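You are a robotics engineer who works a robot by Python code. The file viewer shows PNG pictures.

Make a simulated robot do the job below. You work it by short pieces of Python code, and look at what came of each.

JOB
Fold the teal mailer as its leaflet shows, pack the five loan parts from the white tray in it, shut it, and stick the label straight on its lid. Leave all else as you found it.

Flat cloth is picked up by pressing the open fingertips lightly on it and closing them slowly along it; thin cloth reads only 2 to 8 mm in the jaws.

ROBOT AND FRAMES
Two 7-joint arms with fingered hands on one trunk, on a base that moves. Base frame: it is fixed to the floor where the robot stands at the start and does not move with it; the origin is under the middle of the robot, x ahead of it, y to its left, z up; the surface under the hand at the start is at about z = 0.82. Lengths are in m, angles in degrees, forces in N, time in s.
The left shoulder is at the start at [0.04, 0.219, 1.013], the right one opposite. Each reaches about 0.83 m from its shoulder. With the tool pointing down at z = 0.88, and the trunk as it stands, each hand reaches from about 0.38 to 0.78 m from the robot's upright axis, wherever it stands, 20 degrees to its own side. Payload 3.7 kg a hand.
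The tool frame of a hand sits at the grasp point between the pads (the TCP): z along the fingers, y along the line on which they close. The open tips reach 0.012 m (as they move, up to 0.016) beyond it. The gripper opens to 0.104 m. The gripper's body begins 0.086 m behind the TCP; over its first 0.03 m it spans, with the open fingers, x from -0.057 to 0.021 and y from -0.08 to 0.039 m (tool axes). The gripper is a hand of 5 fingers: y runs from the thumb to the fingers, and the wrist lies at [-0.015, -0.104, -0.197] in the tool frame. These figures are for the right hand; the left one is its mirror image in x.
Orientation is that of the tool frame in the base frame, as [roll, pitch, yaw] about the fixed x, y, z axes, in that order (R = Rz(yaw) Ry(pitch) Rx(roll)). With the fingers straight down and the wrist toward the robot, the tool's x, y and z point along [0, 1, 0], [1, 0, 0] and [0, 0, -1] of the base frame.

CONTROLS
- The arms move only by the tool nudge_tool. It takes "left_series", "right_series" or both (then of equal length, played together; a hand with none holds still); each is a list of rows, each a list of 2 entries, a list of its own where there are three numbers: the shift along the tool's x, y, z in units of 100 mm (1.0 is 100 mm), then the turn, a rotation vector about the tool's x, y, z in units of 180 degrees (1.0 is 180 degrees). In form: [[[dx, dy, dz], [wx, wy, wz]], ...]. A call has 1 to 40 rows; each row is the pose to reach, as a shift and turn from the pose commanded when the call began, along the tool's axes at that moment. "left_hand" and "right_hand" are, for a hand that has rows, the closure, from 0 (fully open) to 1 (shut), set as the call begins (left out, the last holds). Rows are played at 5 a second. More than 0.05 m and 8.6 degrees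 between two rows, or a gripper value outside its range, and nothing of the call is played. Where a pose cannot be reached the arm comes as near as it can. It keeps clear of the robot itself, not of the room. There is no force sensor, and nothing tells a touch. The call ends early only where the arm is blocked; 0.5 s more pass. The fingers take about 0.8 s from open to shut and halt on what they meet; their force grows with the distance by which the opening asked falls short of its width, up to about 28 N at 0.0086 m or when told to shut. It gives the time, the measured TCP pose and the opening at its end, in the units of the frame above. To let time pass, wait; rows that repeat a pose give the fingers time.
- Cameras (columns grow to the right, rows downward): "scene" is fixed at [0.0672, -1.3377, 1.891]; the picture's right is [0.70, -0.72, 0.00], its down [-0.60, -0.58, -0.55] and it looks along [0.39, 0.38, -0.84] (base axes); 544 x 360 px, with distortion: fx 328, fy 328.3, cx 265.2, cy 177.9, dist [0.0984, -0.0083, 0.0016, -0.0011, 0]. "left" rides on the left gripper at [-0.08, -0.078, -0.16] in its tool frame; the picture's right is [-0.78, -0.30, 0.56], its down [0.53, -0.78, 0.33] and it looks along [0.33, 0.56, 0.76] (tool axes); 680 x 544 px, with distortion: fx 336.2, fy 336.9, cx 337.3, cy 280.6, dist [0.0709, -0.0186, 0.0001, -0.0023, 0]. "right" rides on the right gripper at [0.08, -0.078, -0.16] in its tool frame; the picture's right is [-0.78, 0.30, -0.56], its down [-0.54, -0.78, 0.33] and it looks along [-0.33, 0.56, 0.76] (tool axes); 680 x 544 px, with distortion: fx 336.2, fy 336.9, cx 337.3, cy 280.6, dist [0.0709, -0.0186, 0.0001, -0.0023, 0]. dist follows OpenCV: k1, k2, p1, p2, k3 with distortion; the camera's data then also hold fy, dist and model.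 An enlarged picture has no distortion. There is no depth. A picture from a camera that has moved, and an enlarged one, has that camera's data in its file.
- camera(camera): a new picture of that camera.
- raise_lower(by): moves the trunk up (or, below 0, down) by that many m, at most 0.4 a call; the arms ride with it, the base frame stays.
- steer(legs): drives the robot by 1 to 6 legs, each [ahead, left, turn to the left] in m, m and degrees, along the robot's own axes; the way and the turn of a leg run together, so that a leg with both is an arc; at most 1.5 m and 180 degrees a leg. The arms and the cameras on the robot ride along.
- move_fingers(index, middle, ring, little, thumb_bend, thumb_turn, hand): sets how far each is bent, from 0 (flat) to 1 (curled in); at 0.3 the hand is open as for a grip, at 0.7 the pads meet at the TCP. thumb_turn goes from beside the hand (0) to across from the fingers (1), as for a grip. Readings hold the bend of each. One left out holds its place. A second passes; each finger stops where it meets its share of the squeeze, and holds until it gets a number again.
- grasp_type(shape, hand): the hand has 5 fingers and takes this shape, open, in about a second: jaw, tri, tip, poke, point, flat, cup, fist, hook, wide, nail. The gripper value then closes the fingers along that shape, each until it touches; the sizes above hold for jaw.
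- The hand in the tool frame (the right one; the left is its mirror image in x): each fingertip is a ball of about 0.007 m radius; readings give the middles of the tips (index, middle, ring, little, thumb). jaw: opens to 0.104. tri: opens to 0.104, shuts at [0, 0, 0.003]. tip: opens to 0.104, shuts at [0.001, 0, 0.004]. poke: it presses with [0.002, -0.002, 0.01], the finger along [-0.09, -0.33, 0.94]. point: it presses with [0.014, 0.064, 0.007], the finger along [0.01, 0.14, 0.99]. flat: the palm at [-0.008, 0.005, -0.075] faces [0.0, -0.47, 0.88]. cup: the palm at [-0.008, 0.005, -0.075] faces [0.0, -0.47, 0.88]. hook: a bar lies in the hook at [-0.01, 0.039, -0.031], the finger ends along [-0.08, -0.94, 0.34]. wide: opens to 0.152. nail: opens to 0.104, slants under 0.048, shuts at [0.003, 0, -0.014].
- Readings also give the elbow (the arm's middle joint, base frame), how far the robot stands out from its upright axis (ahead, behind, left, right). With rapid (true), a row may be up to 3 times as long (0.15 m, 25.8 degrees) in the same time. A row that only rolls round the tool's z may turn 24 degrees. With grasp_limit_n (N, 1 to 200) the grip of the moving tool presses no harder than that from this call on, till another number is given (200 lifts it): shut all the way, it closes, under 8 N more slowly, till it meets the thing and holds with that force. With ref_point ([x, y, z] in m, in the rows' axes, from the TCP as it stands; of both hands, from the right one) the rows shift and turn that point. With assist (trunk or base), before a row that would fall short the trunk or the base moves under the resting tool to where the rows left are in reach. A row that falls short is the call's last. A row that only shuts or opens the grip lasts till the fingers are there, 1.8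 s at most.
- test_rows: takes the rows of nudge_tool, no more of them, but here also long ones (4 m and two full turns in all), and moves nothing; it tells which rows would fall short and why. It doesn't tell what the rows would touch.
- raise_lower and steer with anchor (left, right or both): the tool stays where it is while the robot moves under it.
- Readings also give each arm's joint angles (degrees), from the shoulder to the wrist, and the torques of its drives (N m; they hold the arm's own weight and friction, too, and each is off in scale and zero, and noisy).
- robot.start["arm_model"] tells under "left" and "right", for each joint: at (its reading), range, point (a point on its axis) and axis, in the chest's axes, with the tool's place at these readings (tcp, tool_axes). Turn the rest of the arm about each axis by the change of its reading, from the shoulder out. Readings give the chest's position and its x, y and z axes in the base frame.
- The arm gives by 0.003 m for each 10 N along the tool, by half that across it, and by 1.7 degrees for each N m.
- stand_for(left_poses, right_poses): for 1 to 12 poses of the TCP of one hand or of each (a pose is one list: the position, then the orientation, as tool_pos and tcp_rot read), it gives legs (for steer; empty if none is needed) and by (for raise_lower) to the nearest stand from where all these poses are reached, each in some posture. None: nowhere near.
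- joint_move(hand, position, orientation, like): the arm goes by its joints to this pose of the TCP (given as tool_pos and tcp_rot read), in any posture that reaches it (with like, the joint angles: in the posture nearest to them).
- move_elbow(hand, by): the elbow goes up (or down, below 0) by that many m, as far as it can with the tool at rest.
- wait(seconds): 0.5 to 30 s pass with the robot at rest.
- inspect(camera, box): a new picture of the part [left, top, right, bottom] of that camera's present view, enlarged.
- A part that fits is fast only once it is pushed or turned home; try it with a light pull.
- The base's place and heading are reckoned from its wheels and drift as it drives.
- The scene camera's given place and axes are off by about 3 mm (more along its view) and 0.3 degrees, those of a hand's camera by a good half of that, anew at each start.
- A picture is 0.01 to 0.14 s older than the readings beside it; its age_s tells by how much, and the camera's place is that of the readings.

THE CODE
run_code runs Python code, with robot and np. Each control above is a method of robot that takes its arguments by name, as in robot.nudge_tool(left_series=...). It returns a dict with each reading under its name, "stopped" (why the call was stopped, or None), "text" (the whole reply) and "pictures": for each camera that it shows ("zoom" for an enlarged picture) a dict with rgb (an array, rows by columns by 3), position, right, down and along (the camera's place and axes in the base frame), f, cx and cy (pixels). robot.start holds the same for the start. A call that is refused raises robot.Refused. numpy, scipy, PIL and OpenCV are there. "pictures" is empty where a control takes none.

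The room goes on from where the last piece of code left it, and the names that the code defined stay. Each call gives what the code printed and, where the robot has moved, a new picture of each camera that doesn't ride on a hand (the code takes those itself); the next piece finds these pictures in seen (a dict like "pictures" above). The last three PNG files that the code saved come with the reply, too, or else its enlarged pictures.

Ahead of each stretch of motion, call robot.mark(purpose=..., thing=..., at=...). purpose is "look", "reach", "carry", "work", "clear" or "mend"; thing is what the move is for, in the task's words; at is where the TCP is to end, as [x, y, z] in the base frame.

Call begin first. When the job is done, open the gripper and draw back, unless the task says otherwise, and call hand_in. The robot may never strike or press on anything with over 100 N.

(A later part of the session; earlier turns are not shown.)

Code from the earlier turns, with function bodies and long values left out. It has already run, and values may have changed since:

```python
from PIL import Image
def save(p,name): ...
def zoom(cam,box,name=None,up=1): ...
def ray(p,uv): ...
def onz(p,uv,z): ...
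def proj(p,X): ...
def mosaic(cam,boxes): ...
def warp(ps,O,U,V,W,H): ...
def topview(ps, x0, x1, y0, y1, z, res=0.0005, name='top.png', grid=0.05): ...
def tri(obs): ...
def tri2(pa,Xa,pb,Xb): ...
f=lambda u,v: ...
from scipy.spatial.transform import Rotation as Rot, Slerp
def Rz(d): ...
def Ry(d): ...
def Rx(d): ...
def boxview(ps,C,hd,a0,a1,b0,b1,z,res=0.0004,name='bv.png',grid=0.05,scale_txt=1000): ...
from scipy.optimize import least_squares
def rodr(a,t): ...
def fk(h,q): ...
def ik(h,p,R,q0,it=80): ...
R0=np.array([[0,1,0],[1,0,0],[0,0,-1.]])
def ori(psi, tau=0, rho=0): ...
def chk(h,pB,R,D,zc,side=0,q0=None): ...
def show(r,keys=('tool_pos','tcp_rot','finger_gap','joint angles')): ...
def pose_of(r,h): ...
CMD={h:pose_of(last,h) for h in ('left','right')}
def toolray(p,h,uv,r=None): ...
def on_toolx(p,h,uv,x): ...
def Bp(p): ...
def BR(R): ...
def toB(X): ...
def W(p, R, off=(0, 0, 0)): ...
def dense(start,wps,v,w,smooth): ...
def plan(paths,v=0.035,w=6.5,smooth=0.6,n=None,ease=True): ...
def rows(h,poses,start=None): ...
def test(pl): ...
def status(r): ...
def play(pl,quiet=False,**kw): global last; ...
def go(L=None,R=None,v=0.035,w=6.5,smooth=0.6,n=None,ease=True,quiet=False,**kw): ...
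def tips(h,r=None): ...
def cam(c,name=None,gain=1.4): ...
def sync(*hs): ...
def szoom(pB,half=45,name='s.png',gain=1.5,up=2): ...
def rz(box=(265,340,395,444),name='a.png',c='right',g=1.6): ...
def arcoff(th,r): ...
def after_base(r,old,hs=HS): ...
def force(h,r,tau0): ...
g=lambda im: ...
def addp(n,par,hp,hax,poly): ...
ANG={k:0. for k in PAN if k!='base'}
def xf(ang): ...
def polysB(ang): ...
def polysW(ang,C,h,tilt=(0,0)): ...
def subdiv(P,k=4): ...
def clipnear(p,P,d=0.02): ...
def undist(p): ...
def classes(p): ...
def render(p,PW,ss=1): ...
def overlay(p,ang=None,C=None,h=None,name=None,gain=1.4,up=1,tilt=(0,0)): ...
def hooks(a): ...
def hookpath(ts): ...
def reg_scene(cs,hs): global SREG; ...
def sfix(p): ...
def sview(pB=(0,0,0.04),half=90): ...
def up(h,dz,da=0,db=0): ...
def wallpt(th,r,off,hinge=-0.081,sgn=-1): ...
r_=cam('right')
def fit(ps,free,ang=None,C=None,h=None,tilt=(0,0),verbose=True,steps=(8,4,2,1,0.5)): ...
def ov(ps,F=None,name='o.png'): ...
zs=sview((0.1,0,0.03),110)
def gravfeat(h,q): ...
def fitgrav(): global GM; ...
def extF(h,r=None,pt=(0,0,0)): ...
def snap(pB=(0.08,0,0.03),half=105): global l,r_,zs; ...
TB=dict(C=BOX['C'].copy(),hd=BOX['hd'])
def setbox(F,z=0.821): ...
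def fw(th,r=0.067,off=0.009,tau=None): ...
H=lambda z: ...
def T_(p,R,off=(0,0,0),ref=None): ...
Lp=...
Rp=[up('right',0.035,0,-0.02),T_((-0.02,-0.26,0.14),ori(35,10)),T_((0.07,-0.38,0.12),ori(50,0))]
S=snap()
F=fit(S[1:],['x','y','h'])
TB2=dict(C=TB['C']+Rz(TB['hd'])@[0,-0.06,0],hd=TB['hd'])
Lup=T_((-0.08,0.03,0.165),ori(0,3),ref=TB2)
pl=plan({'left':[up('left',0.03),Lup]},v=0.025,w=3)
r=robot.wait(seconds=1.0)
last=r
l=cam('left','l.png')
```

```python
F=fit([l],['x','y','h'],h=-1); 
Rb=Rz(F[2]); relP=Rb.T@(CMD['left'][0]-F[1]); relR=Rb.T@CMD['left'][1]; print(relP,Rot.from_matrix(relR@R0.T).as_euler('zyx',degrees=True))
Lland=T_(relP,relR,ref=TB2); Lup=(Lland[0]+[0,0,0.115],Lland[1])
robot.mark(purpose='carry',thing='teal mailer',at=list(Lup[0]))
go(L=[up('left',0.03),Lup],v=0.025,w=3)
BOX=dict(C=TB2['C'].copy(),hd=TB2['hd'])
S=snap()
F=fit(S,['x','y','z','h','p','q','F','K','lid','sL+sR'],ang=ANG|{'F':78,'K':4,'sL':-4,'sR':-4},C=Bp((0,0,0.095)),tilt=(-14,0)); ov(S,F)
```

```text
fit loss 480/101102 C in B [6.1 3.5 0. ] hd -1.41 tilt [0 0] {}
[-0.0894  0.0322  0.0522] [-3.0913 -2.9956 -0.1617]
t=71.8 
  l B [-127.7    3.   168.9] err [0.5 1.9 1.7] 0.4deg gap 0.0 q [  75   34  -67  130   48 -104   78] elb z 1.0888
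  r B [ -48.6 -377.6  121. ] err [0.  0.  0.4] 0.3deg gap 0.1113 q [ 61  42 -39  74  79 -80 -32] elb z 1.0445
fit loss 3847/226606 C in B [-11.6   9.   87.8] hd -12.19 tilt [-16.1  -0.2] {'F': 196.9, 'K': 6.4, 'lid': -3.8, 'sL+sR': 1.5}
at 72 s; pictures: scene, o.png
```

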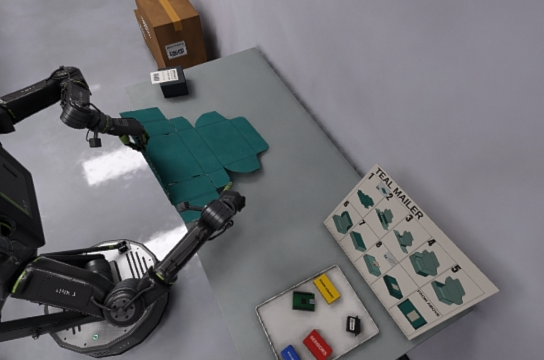

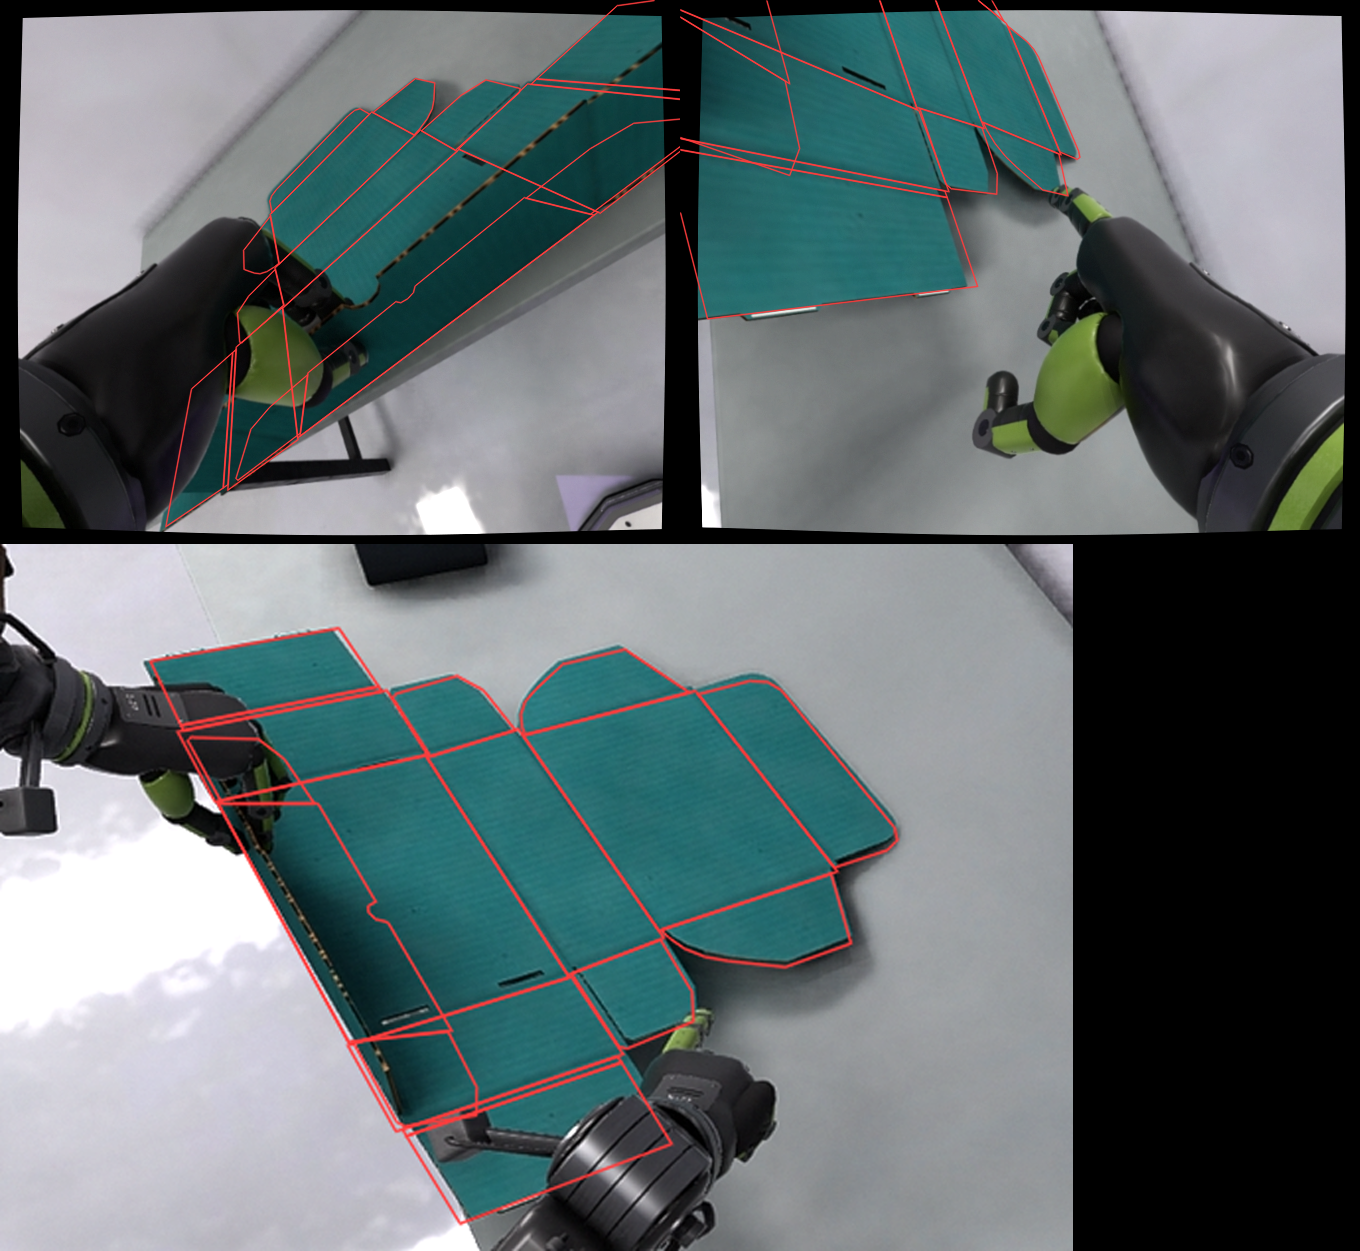

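```python
IX=np.array([0.012,0.0951,-0.0251])
zz=zoom('right',[330,130,480,260]); Image.fromarray(np.clip(zz['rgb']*1.6,0,255).astype('uint8')).save('a.png')
p,R=CMD['left']
Lup=(p+Rz(TB['hd'])@[0,0.012,0.005],Rz(-6)@R)
Rpre=W((0.178,-0.215,0.03),ori(55,-5),IX)
pl=plan({'left':[Lup],'right':[W((0.17,-0.27,0.085),ori(53,-3),IX),Rpre]},v=0.03); print(test(pl)[:300])
robot.mark(purpose='reach',thing='lid of the mailer',at=list(Rpre[0]))
play(pl)
S=snap()
F=fit(S[1:],['x','y','z','h','p','q','K','lid'],ang=ANG|{'F':72,'K':2,'sL':-2,'sR':-2},C=Bp((-0.005,0.005,0.095)),h=-16,tilt=(-14,0)); ov(S,F)
Fr=fit(S[1:2],['x','y','z'],*F)
print(toB(polysW(*Fr)['wR'])*1000,tips('right')[0]*1000)
```

```text
every row is in reach
left fingertips at the last pose, as now bent (base frame): [[0.293, -0.527, 0.989], [0.299, -0.509, 0.991], [0.305, -0.494, 0.993], [0.311, -0.48, 1.006], [0.284, -0.516, 0.99]]
right fingertips at the last pose, as now bent (base frame): [[0.472, -0.843, 0.852], [0.408, -0.92
t=73.7 
  l B [-87.7  45.5 173.2] err [1.7 1.3 1. ] 0.6deg gap 0.0 q [ 75  39 -65 131  50 -99  71] elb z 1.091
  r B [ 132.7 -300.1   13.7] err [0.5 1.2 0.4] 0.3deg gap 0.1113 q [ 66  24 -44  37  74 -73 -56] elb z 1.0458
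fit loss 2725/124438 C in B [-5.9 18.3 91.9] hd -13.29 tilt [-16.2   2.4] {'K': 0.2, 'lid': 2.9}
fit loss 1835/64507 C in B [-6.6 22.3 91.9] hd -13.29 tilt [-16.2   2.4] {}
[[ 154.2557  -81.2971   43.7434]
 [ 156.2009  -90.1841   43.0459]
 [ 162.3043 -103.8128   41.2412]
 [ 172.727  -116.1658   38.4535]
 [ 186.9018 -125.7773   34.8558]
 [ 223.0805 -145.504    25.8027]
 [ 280.421  -141.8594   12.3945]
 [ 301.0086  -71.9695    9.4272]] [ 178.6533 -214.0165   30.7751]
at 74 s; pictures: scene, a.png, o.png
```

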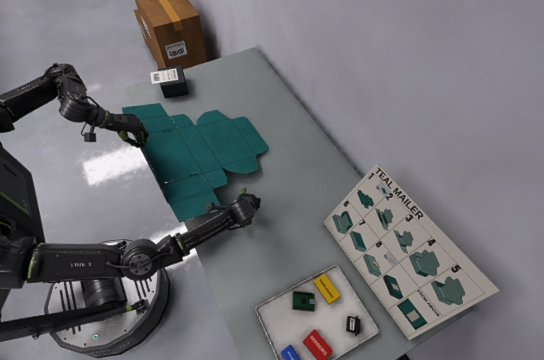

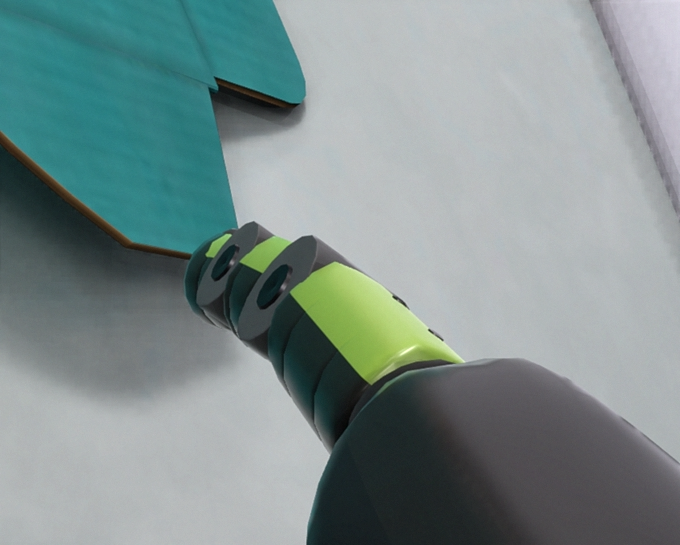

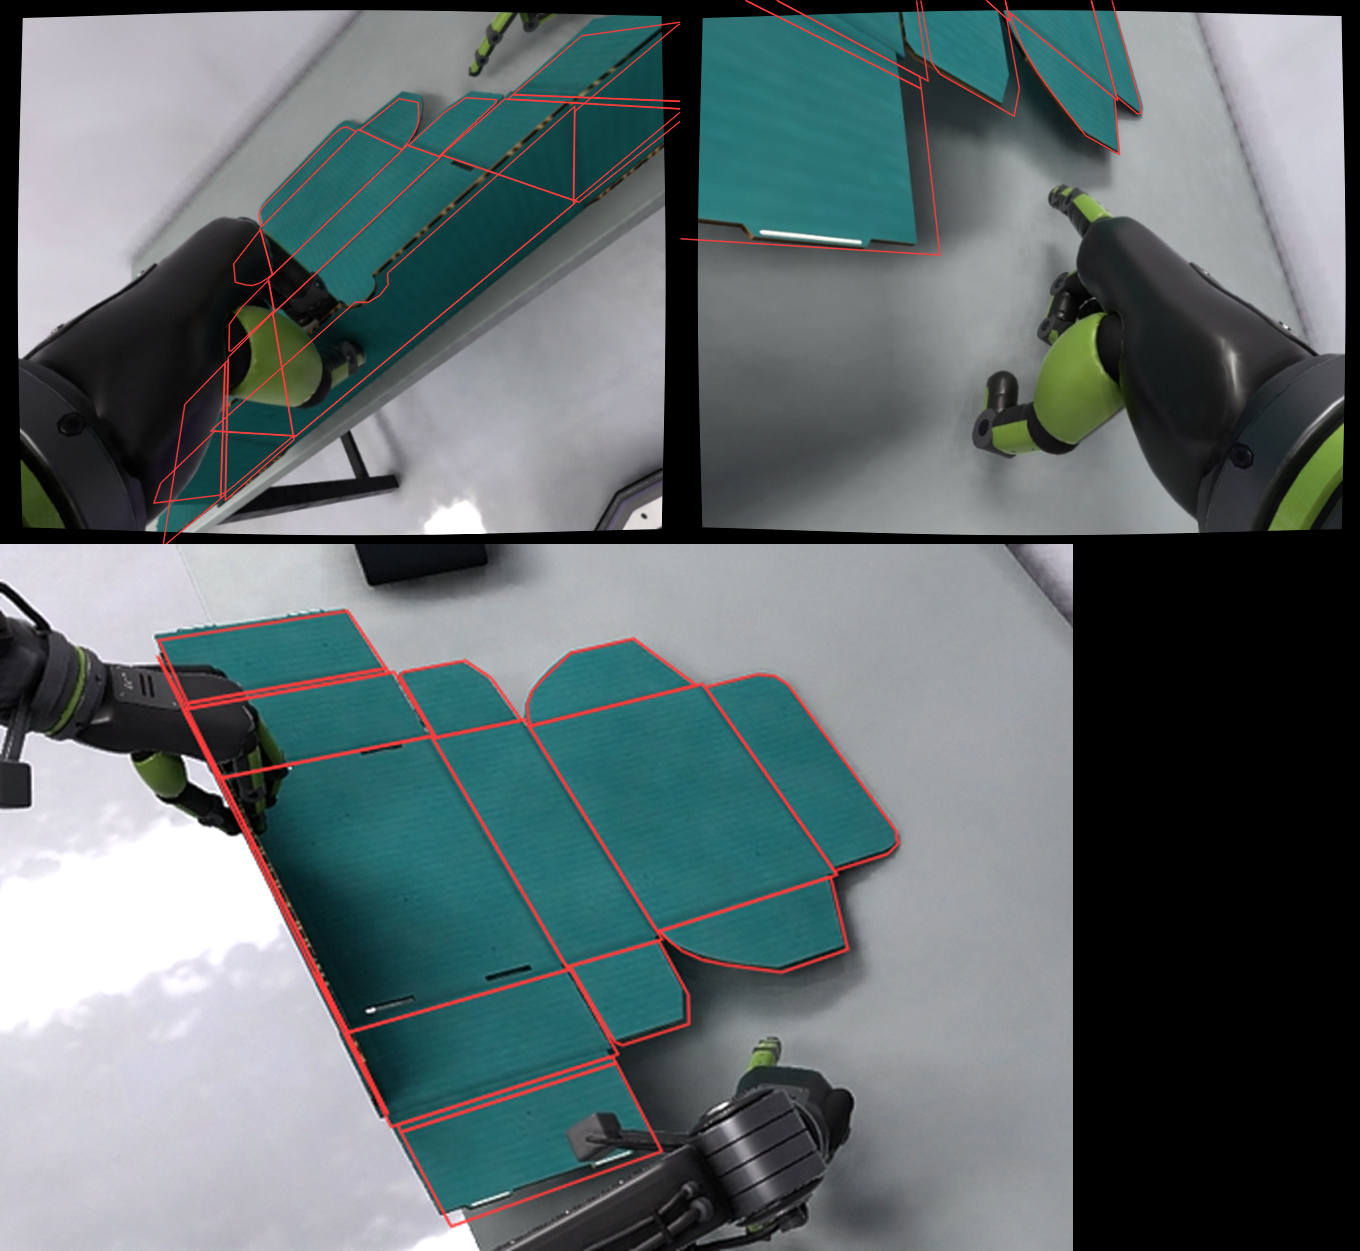

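```python
sync('right')
Rp=[W((0.19,-0.175,0.012),ori(54,-8),IX),W((0.205,-0.14,0.0095),ori(53,-8),IX),W((0.213,-0.12,0.0095),ori(53,-8),IX),W((0.217,-0.112,0.022),ori(53,-3),IX),W((0.222,-0.107,0.04),ori(53,3),IX),W((0.226,-0.106,0.055),ori(54,9),IX)]
print(test({'right':Rp})[:300])
```

```text
right hand would fall short: row 3 (row 3: the arm is stretched; short by 0.02 m and 0.0 degrees; another posture of the arm reaches the last pose; with assist the robot looks for a place from which the rows are in reach)
right fingertips at the last pose, as now bent (base frame): [[0.549, -0.754,
at 74 s; pictures: scene
```

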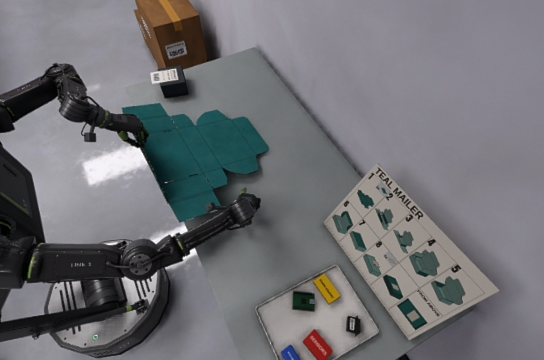

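```python
Rp=[W((0.186,-0.18,0.013),ori(49,-7),IX),W((0.198,-0.143,0.0095),ori(44,-7),IX),W((0.209,-0.121,0.0095),ori(42,-7),IX),W((0.215,-0.112,0.022),ori(44,-2),IX),W((0.222,-0.107,0.04),ori(48,4),IX),W((0.226,-0.106,0.055),ori(52,10),IX)]
t=test({'right':Rp});print(t[:300])
if t.startswith('every'):
    robot.mark(purpose='reach',thing='lid of the mailer',at=list(Rp[-1][0]))
    play({'right':Rp})
    S=snap()
    F=fit(S[1:],['x','y','z','h','p','q','K','lid','wR'],ang=F[0],C=F[1]+[0,0,0.01],h=F[2],tilt=(-11,0)); ov(S,F)
    print(toB(polysW(*F)['wR'])*1000,tips('right')[0]*1000)
```

```text
every row is in reach
right fingertips at the last pose, as now bent (base frame): [[0.549, -0.754, 0.877], [0.477, -0.83, 0.881], [0.483, -0.846, 0.889], [0.487, -0.856, 0.894], [0.455, -0.832, 0.845]]
t=75.4 
  l B [-88.3  45.9 172.7] err [1.1 1.7 0.5] 0.7deg gap 0.0 q [ 75  39 -65 131  51 -98  71] elb z 1.0885
  r B [ 179.8 -184.1   13.3] err [-0.7 -0.3 -0.5] 0.3deg gap 0.1113 q [ 66  12 -37  29  77 -58 -58] elb z 1.0351
fit loss 2479/226281 C in B [ -1.5  14.6 108.4] hd -8.40 tilt [-14.   -1.8] {'K': 4.7, 'lid': -0.9, 'wR': -3.8}
[[ 172.4542  -73.9349   80.3084]
 [ 175.2299  -82.607    79.7252]
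 [ 182.6276  -95.6212   78.257 ]
 [ 194.2558 -106.9705   76.0265]
 [ 209.4089 -115.2474   73.1753]
 [ 247.6423 -131.5876   66.0198]
 [ 305.0277 -122.7225   55.564 ]
 [ 319.3219  -51.2461   53.5485]] [ 224.8993 -106.2396   54.8441]
at 75 s; pictures: scene, o.png
```

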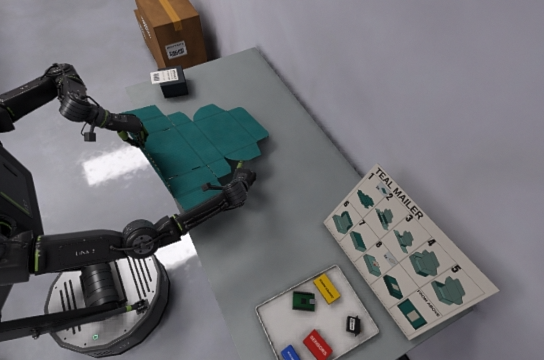

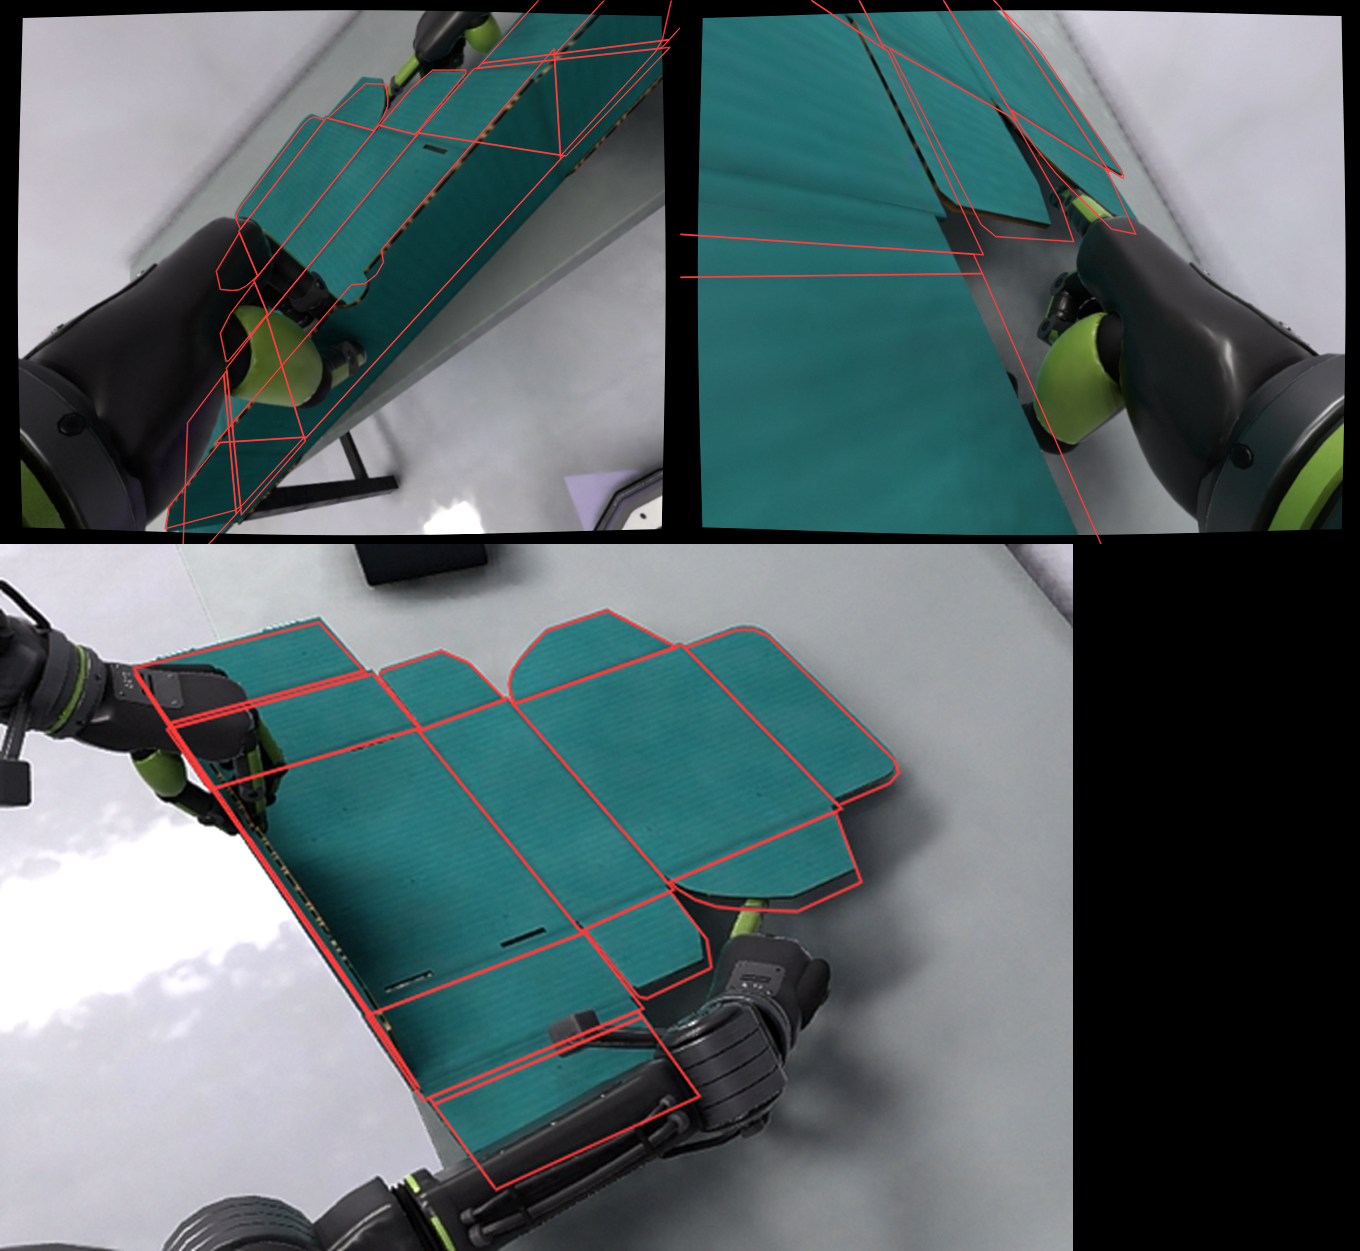

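```python
p,R=CMD['left']
land=Bp((-0.0894,0.085,0.054))
Lp=[(p+(land-p)*np.array([t,t,s]),R) for t,s in ((0.1,0.08),(0.3,0.25),(0.5,0.45),(0.7,0.65),(0.9,0.83),(1,0.95),(1,1))]
Rp=[W((0.226+0.002*t-0.008*t*t,-0.106+0.016*t,0.055+0.035*t),ori(52+10*t,10+15*t),IX) for t in (0.15,0.35,0.55,0.72,0.86,0.95,1)]
t=test({'left':Lp,'right':Rp});print(t[:300])
if t.startswith('every'):
    robot.mark(purpose='carry',thing='teal mailer',at=list(Lp[-1][0]))
    play({'left':Lp,'right':Rp})
    S=snap()
    F=fit(S[1:],['x','y','z','h','p','q','K','lid','wR'],ang=ANG|{'F':90,'K':8,'lid':3,'wR':5},C=Bp((0,0.05,0.012)),h=-16,tilt=(9,0)); ov(S,F)
    print(toB(polysW(*F)['wR'])*1000,tips('right')[0]*1000)
```

```text
right hand would fall short: row 3, 4, 5, 6, 7 (row 3: the arm is stretched; short by 0.004 m and 2.0 degrees; the last pose is in reach with the trunk moved by -0.1 m; with assist the robot looks for a place from which the rows are in reach)
left fingertips at the last pose, as now bent (base frame
at 75 s; pictures: scene
```

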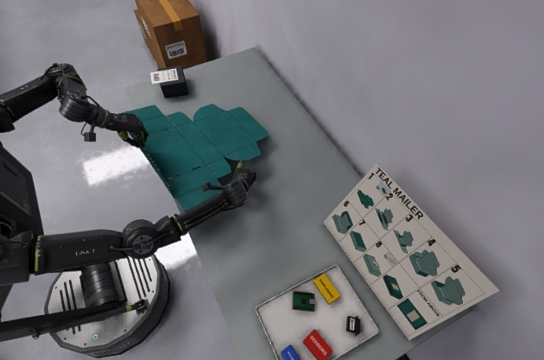

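```python
Rp=[W((0.226+0.002*t-0.008*t*t,-0.106+0.016*t,0.055+0.035*t),ori(52,10+15*t),IX) for t in (0.15,0.35,0.55,0.72,0.86,0.95,1)]
t=test({'left':Lp,'right':Rp});print(t[:300])
if t.startswith('every'):
    robot.mark(purpose='carry',thing='teal mailer',at=list(Lp[-1][0]))
    play({'left':Lp,'right':Rp})
    S=snap()
    F=fit(S[1:],['x','y','z','h','p','q','K','lid','wR'],ang=ANG|{'F':90,'K':8,'lid':3,'wR':5},C=Bp((0,0.05,0.012)),h=-16,tilt=(9,0)); ov(S,F)
    print(toB(polysW(*F)['wR'])*1000,tips('right')[0]*1000)
```

```text
every row is in reach
left fingertips at the last pose, as now bent (base frame): [[0.307, -0.487, 0.87], [0.312, -0.471, 0.872], [0.315, -0.455, 0.876], [0.322, -0.441, 0.887], [0.296, -0.477, 0.871]]
right fingertips at the last pose, as now bent (base frame): [[0.548, -0.737, 0.912], [0.478, -0.8
t=78.0 
  l B [-88.6  84.9  54.1] err [ 0.8 -0.1  0.1] 0.6deg gap 0.0 q [ 59  50 -74 131  32 -81  70] elb z 1.039
  r B [ 183.  -157.1   27.5] err [ 0.1 -0.1  0.4] 0.3deg gap 0.1148 q [ 57  15 -32  41  86 -51 -63] elb z 0.991
fit loss 6231/190000 C in B [ 4.8 57.8 14.4] hd -13.51 tilt [12.7 -1.3] {'K': 11.9, 'lid': -4.2, 'wR': -84.6}
[[162.6631 -46.1971  68.7208]
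 [167.2304 -46.9481  60.8579]
 [177.2987 -47.9232  49.7256]
 [191.2269 -48.53    41.0863]
 [208.0199 -48.6587  36.1638]
 [249.4442 -48.5214  28.1636]
 [304.6606 -44.9208  48.6376]
 [303.9797 -36.9819 121.1204]] [224.2409 -89.3321  95.6904]
at 78 s; pictures: scene, o.png
```

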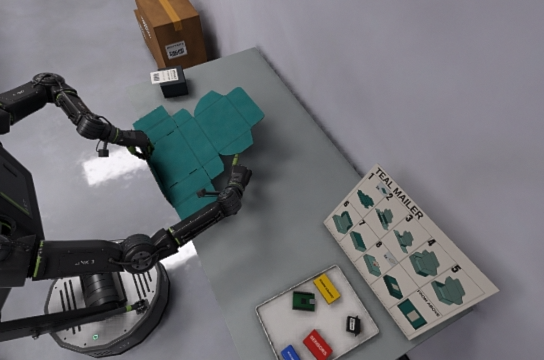

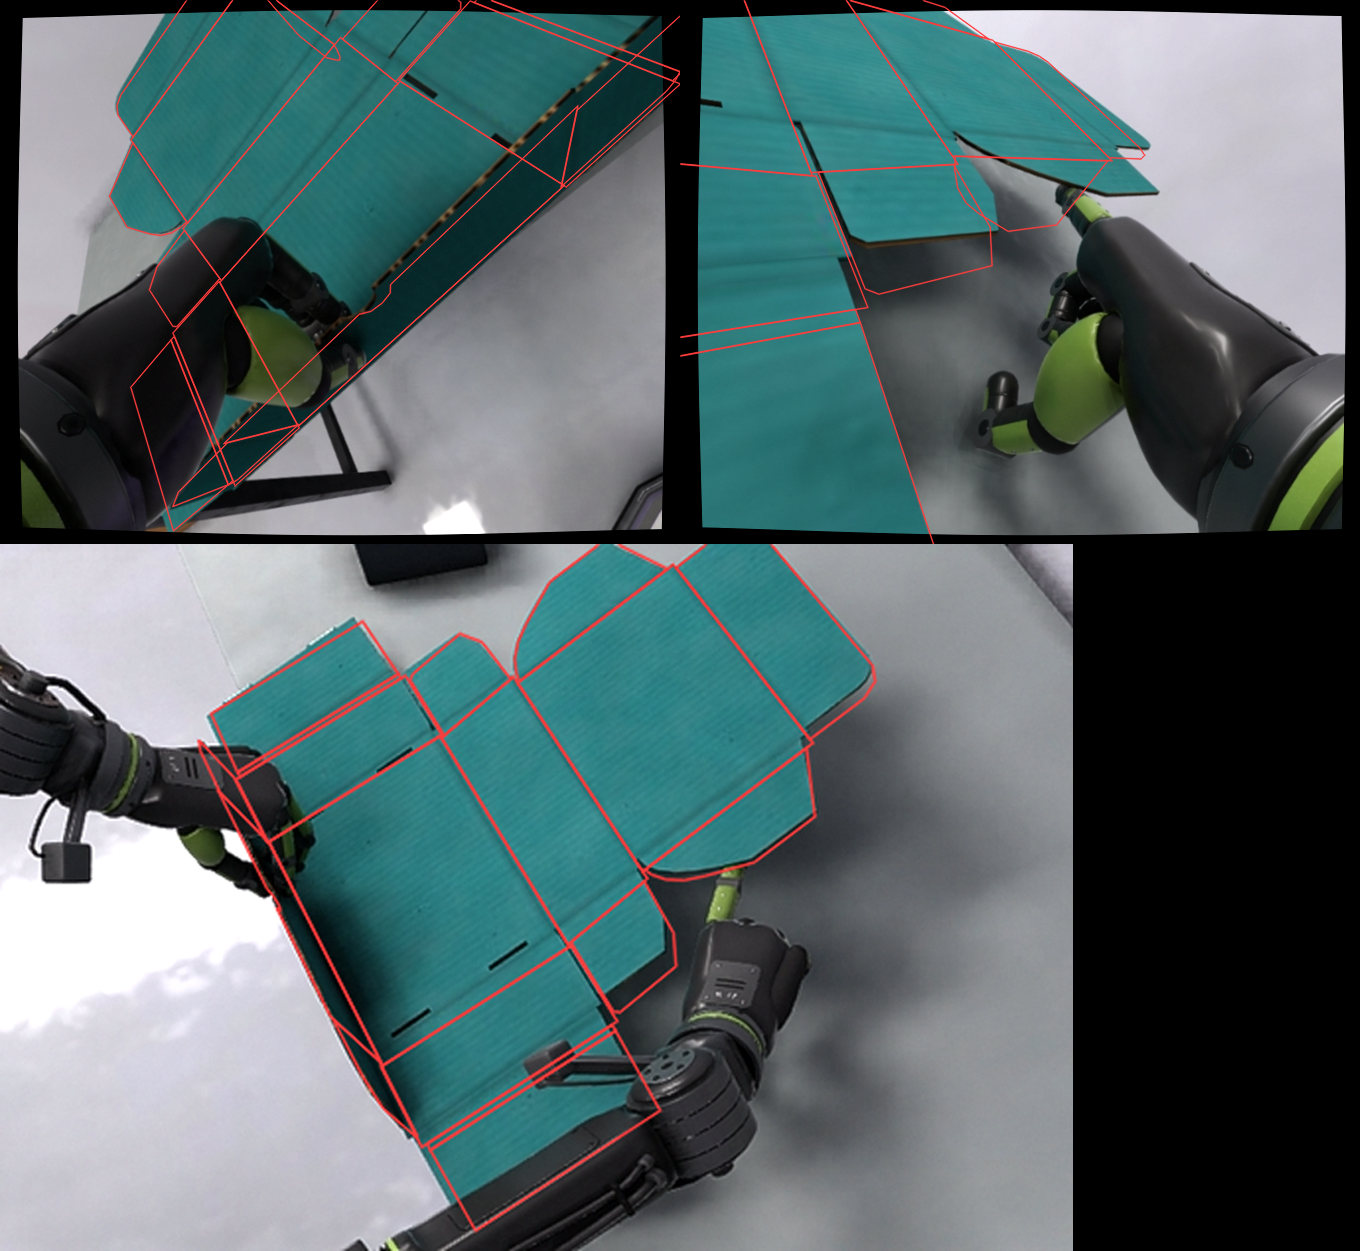

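```python
def ptfit(obs,free,ang=None,C=None,h=None,tilt=(0,0),prior=0.02):
    # obs: (picture, panel, (a,b) flat mm, (u,v))
    ang=dict(ang or ANG); C=np.array(BOX['C'] if C is None else C,float); h=BOX['hd'] if h is None else h
    def unpack(x):
        a=dict(ang);c=C.copy();hh=h;tl=list(tilt)
        for k,v in zip(free,x):
            if k in('x','y','z'): c['xyz'.index(k)]+=v*0.001
            elif k=='h': hh+=v
            elif k=='p': tl[0]+=v
            elif k=='q': tl[1]+=v
            else:
                for kk in k.split('+'): a[kk]+=v
        return a,c,hh,tl
    def res(x):
        a,c,hh,tl=unpack(x);T=xf(a);R=Rz(hh)@Ry(-tl[0])@Rx(tl[1]);o=[]
        for p,n,ab,uv in obs:
            X=R@(T[n][0]@np.array([ab[0]/1000,ab[1]/1000,0])+T[n][1])+c
            o.append(np.cross(ray(p,uv)[0],X-p['position'])*1000)
        return np.r_[np.concatenate(o),prior*x]
    s=least_squares(res,np.zeros(len(free))); a,c,hh,tl=unpack(s.x)
    print('res mm',np.round(np.linalg.norm(s.fun[:3*len(obs)].reshape(-1,3),axis=1),1),'C in B',np.round(toB(c)*1000,1),'hd %.2f'%hh,'tilt',np.round(tl,1),{k:round(float(a[k.split('+')[0]]),1) for k in free if k.split('+')[0] in a})
    return a,c,hh,tl
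ul,ur=undist(l),undist(r_)
k_=zs['rgb'].shape[0]/(544*1.3)
sp=lambda u,v:(u*k_,(v-544)*k_)
obs=[(ur,'wR',(228,-182.5),(1105-680,193)),(ur,'wR',(287,-182.5),(1158-680,191)),(ur,'lid',(160,-114),(955-680,133)),(ur,'base',(81,-124),(797-680,122)),(ur,'eKR',(141,-199),(996-680,231)),(ur,'sR',(82.5,-203.5),(838-680,258)),
(zs,'wR',(287,-182.5),sp(815,815)),(zs,'wR',(228,-182.5),sp(752,860)),(zs,'lid',(160,-114),sp(637,860)),(zs,'base',(81,-124),sp(556,932)),(zs,'base',(43,-118.6),sp(508,955)),(zs,'base',(-43,-118.6),sp(411,1022)),(zs,'base',(43,118.6),sp(394,760)),(zs,'lid',(160,114),sp(513,677)),(zs,'lid',(318,114),sp(668,566)),(zs,'lid',(318,-114),sp(808,738)),(zs,'iL',(75.5,285.5),sp(353,618)),
(ul,'base',(43,-118.6),(418,85)),(ul,'lid',(318,114),(132,137)),(ul,'lid',(160,114),(184,220))]
F=ptfit(obs,['x','y','z','h','p','q','K','lid','wR','sR','sL'],ang=ANG|{'F':95,'K':5},C=Bp((0,0.05,0.012)),h=-16,tilt=(9,0)); ov(S,F)
print(toB(polysW(*F)['wR'])*1000,tips('right')[0]*1000); print(toB(polysW(*F)['base'])*1000)
```

```text
res mm [1.9 1.3 1.2 2.7 3.5 8.4 0.9 4.3 3.  3.5 2.4 2.4 2.1 1.3 3.5 1.2 2.5 3.8 4.1 2. ] C in B [-2.1 58.3 27.1] hd -13.56 tilt [16.4 -3.6] {'K': 1.1, 'lid': 0.9, 'wR': 6.3, 'sR': -1.1, 'sL': 0.3}
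[[ 156.2382  -45.8271   81.9225]
 [ 157.7308  -54.615    83.8704]
 [ 163.0507  -68.0946   87.9015]
 [ 172.6232  -80.3169   93.1914]
 [ 185.9629  -89.8322   99.3364]
 [ 220.2248 -109.3679  114.3191]
 [ 276.0865 -105.817   132.9701]
 [ 299.2064  -36.7393  129.6564]] [224.2409 -89.3321  95.6904]
[[-74.579  -70.546   12.7734]
 [ 80.5447 -61.0554  58.4962]
 [ 69.813  187.2526  43.3644]
 [-85.3106 177.762   -2.3584]]
at 78 s; pictures: o.png
```

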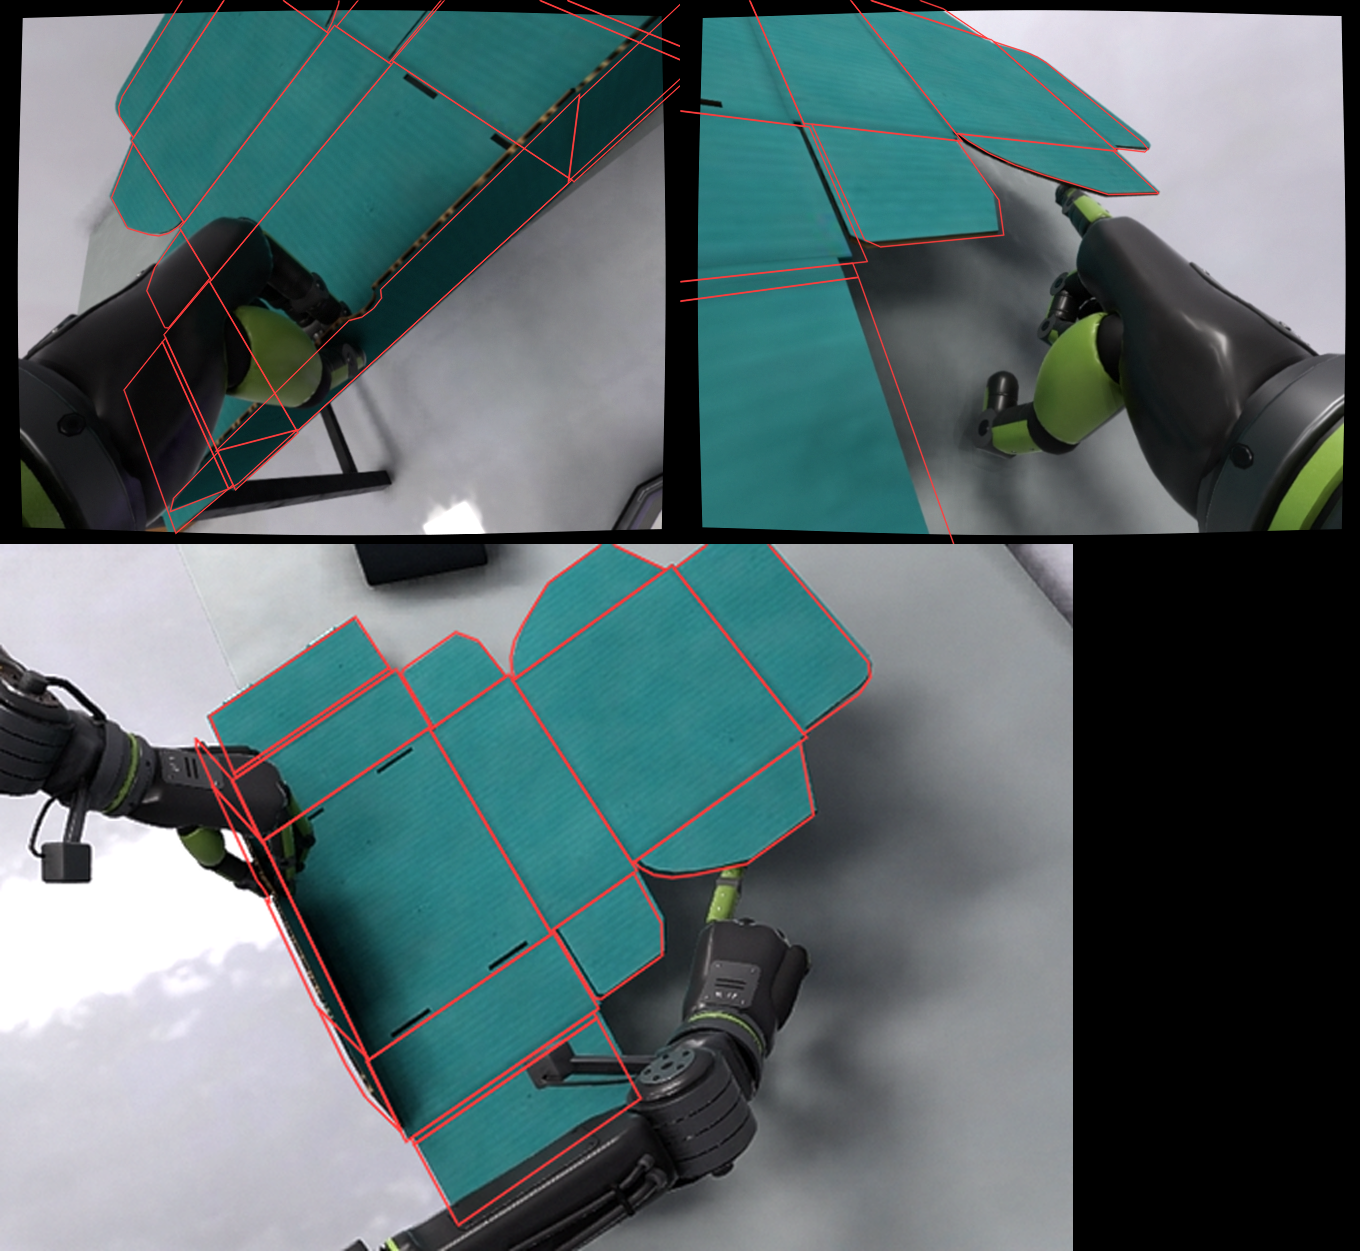

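```python
p,R=CMD['left']
Lp=[(p+Rz(TB['hd'])@np.array([-0.002,0.016,-0.002])*t,R) for t in (0.3,0.7,1,1)]
Rp=[W((0.22+0.004*t,-0.09+0.008*t,0.09-0.028*t),ori(52-2*t,25-12*t),IX) for t in (0.25,0.6,0.9,1)]
t=test({'left':Lp,'right':Rp});print(t[:200])
assert t.startswith('every')
robot.mark(purpose='carry',thing='teal mailer',at=list(Lp[-1][0]))
play({'left':Lp,'right':Rp})
S=snap()
F=fit(S,['x','y','z','h','p','q'],ang=F[0]|{'F':92},C=Bp((-0.002,0.07,0.016)),h=-16,tilt=(10,-1),steps=(4,2,1,0.5)); ov(S,F)
print(toB(polysW(*F)['wR'])*1000,tips('right')[0]*1000); print(toB(polysW(*F)['base'])*1000)
```

```text
every row is in reach
left fingertips at the last pose, as now bent (base frame): [[0.309, -0.471, 0.868], [0.314, -0.456, 0.869], [0.318, -0.439, 0.873], [0.325, -0.425, 0.885], [0.299, -0.46, 0.869]
t=79.3 
  l B [-90.5 101.5  52.6] err [0.9 0.5 0.6] 0.6deg gap 0.0 q [ 58  53 -73 132  33 -79  68] elb z 1.0488
  r B [ 176.7 -156.    16.8] err [-0.5  0.4  0.6] 0.3deg gap 0.1113 q [ 62  14 -40  40  76 -54 -49] elb z 1.0131
fit loss 3899/310082 C in B [-3.1 74.5 17. ] hd -13.75 tilt [11.3 -1.9] {}
[[159.8485 -30.0892  54.8635]
 [161.5344 -38.9132  56.4585]
 [167.2325 -52.4578  59.6717]
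 [177.2756 -64.7544  63.7865]
 [191.14   -74.3464  68.4793]
 [226.664  -94.0616  79.8528]
 [283.966  -90.6775  93.492 ]
 [306.5027 -21.4279  89.7707]] [229.1918 -84.7795  63.4339]
[[-76.1805 -54.3032   6.1479]
 [ 82.3981 -45.1321  37.9708]
 [ 69.6612 203.4081  29.8139]
 [-88.9175 194.237   -2.0091]]
at 79 s; pictures: scene, o.png
```

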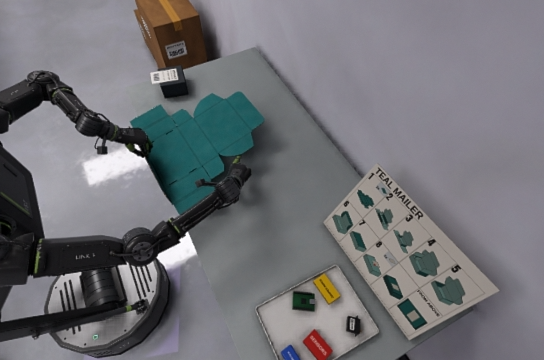

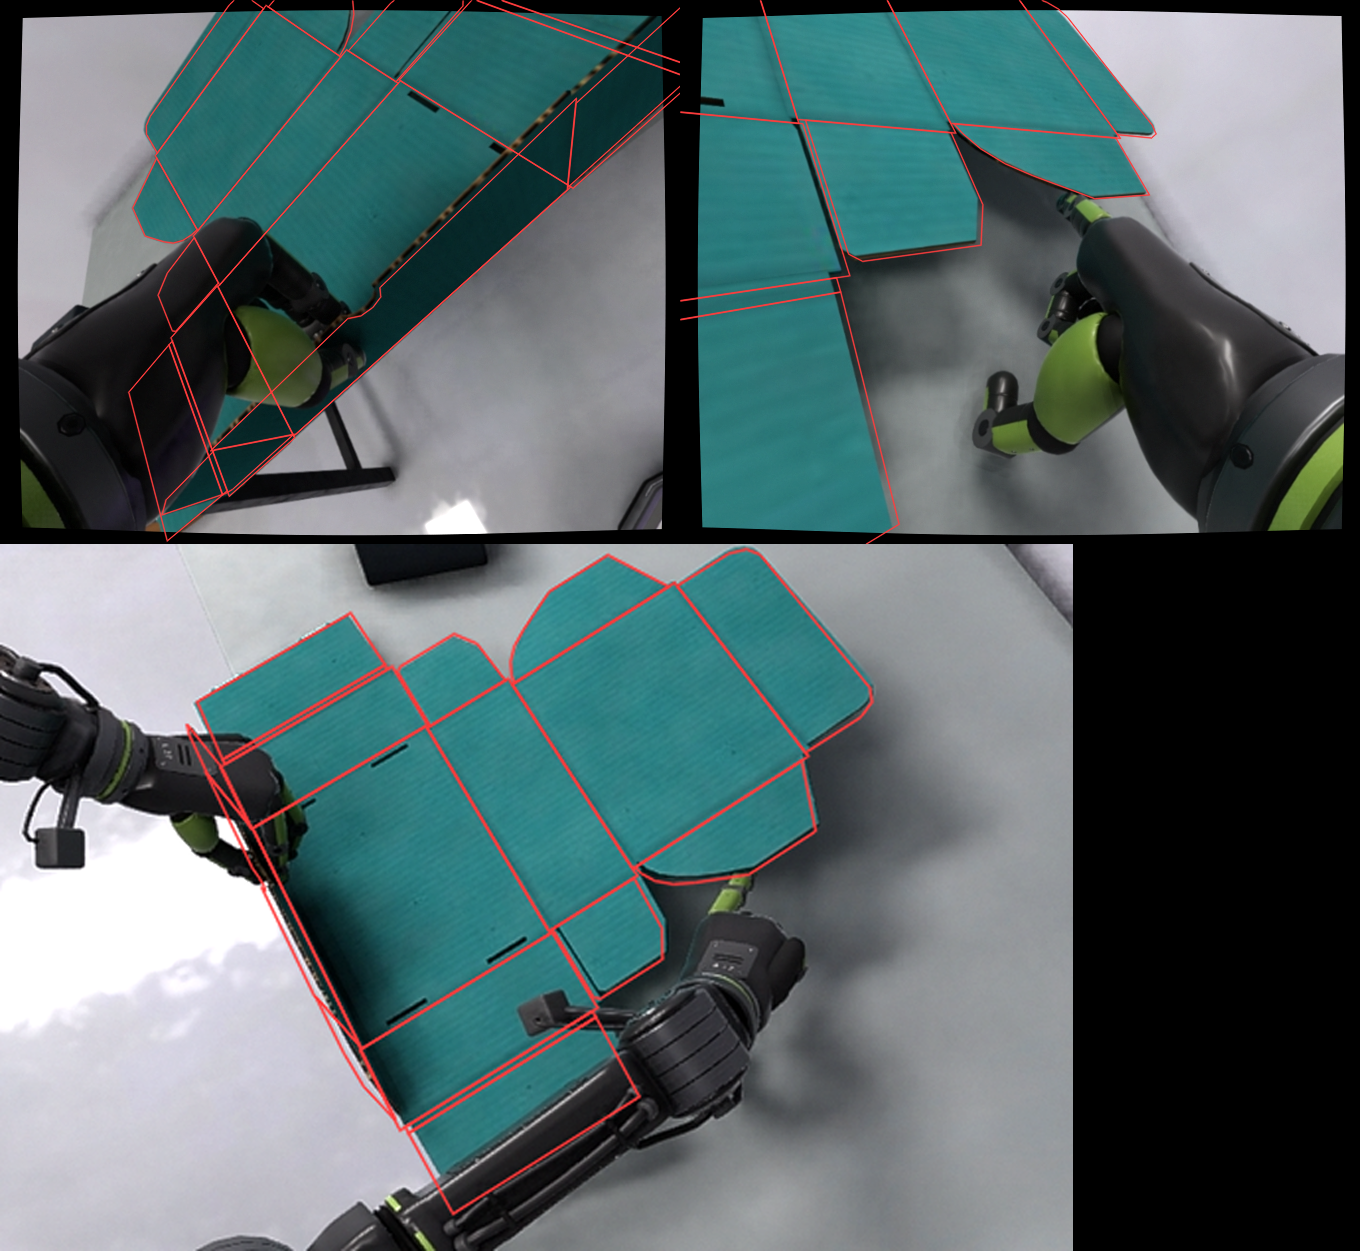

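```python
print(last['left_fingertips'],last['left_bend']); print(tips('left')*1000); print(last['right_fingertips'],last['right_bend'])
z=zoom('right',[330,130,480,260]); Image.fromarray(np.clip(z['rgb']*1.6,0,255).astype('uint8')).save('a.png')
z=szoom((0.22,-0.09,0.06),25,'b.png')
```

```text
[[-0.0051, 0.0054, 0.0053], [0.0103, 0.0036, 0.0044], [0.0262, -0.0012, -0.0012], [0.0433, -0.0006, -0.0124], [0.0004, -0.0087, 0.0026]] [0.69, 0.71, 0.72, 0.72, 0.7, 1.0]
[[-85.7616  95.4606  47.6643]
 [-85.0856 110.9628  48.3248]
 [-87.5443 127.5272  53.5003]
 [-84.7985 144.5038  64.5666]
 [-98.9098 103.2135  49.5001]]
[[0.005, 0.0965, -0.0256], [-0.009, -0.0041, -0.0467], [-0.024, -0.0075, -0.0562], [-0.0359, -0.0083, -0.0605], [0.0016, -0.029, -0.0154]] [0.0, 0.93, 0.95, 0.96, 0.41, 1.0]
at 79 s; pictures: a.png, b.png
```

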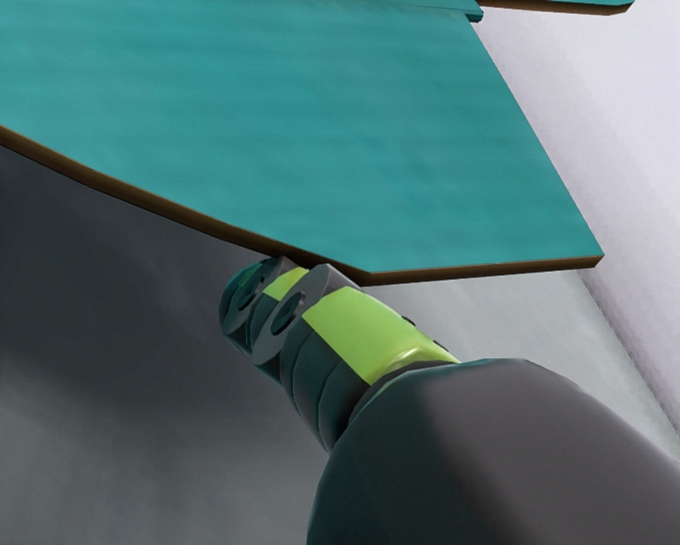

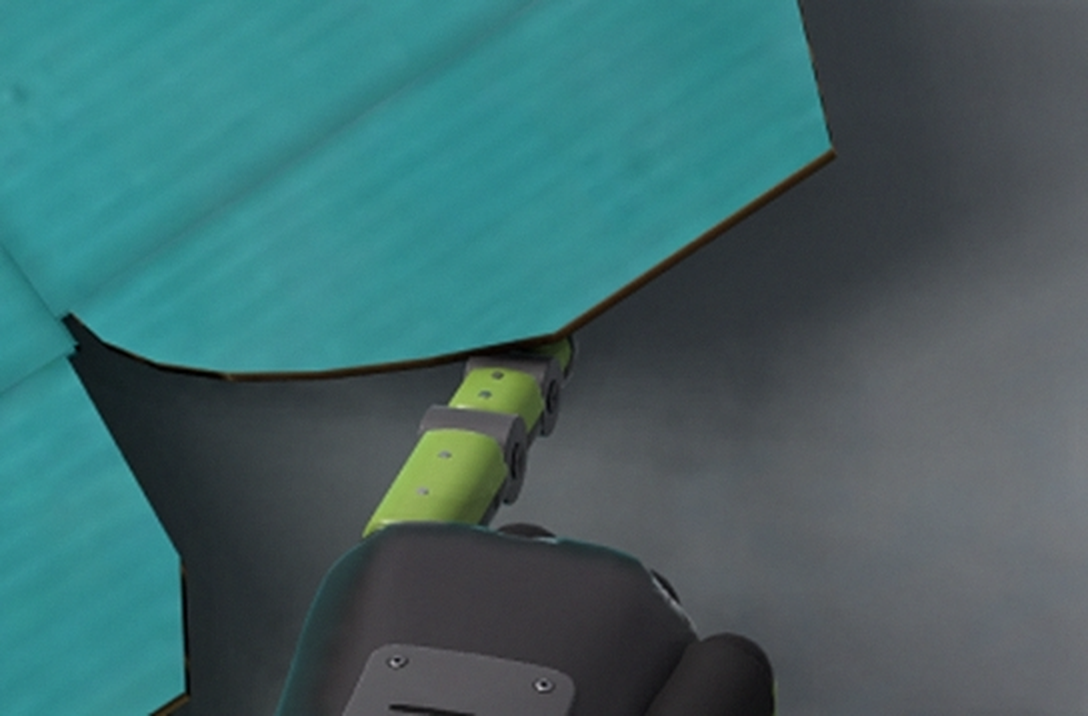

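```python
robot.mark(purpose='mend',thing='teal mailer',at=list(CMD['left'][0]+Rz(TB['hd'])@[0,-0.02,0]))
r=robot.move_fingers(ring=0.58,little=0.58,hand='left'); last=r
p,R=CMD['left']
Lp=[(p+Rz(TB['hd'])@np.array([0.0,-0.022,0.001])*t,R) for t in (0.0,0.3,0.7,1)]
Rp=[W((0.224-0.003*t,-0.082,0.062+0.02*t),ori(50+2*t,13+11*t),IX) for t in (0.4,0.85,1,1)]
play({'left':Lp,'right':Rp})
print(last['left_fingertips'],last['right_fingertips'][0])
S=snap()
F=fit(S,['x','y','z','h','p','q'],ang=F[0],C=Bp((-0.002,0.05,0.022)),h=-16,tilt=(14,-2.5),steps=(4,2,1,0.5)); ov(S,F)
print(toB(polysW(*F)['wR'])*1000,tips('right')[0]*1000); print(toB(polysW(*F)['base'])*1000)
```

```text
t=81.9 
  l B [-91.5  77.9  52.9] err [-0.1 -1.1 -0.1] 0.7deg gap 0.0004 q [ 58  48 -74 131  31 -83  70] elb z 1.0372
  r B [ 180.9 -150.    21.4] err [-2.4 -0.2  1. ] 0.3deg gap 0.1102 q [ 57  14 -33  40  85 -51 -63] elb z 0.9966
[[-0.0074, 0.0052, 0.0053], [0.0107, 0.0031, 0.0048], [0.0299, 0.0209, 0.0028], [0.0439, 0.0235, -0.0115], [0.0002, -0.0085, 0.0022]] [0.0069, 0.0961, -0.023]
fit loss 4502/329514 C in B [-4.4 53.3 22.9] hd -9.46 tilt [13.4 -3.4] {}
[[163.6952 -38.9639  69.3231]
 [165.919  -47.6146  71.1859]
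 [172.4025 -60.6611  74.9279]
 [183.0958 -72.1419  79.7075]
 [197.3895 -80.6477  85.1474]
 [233.7051 -97.6057  98.3231]
 [290.0527 -89.9633 114.0567]
 [307.9067 -19.4046 109.5904]] [223.2988 -83.7574  81.6113]
[[-67.9925 -80.5373  12.212 ]
 [ 88.1932 -59.703   49.8413]
 [ 58.7387 187.1285  35.4329]
 [-97.447  166.2943  -2.1965]]
at 82 s; pictures: scene, o.png
```

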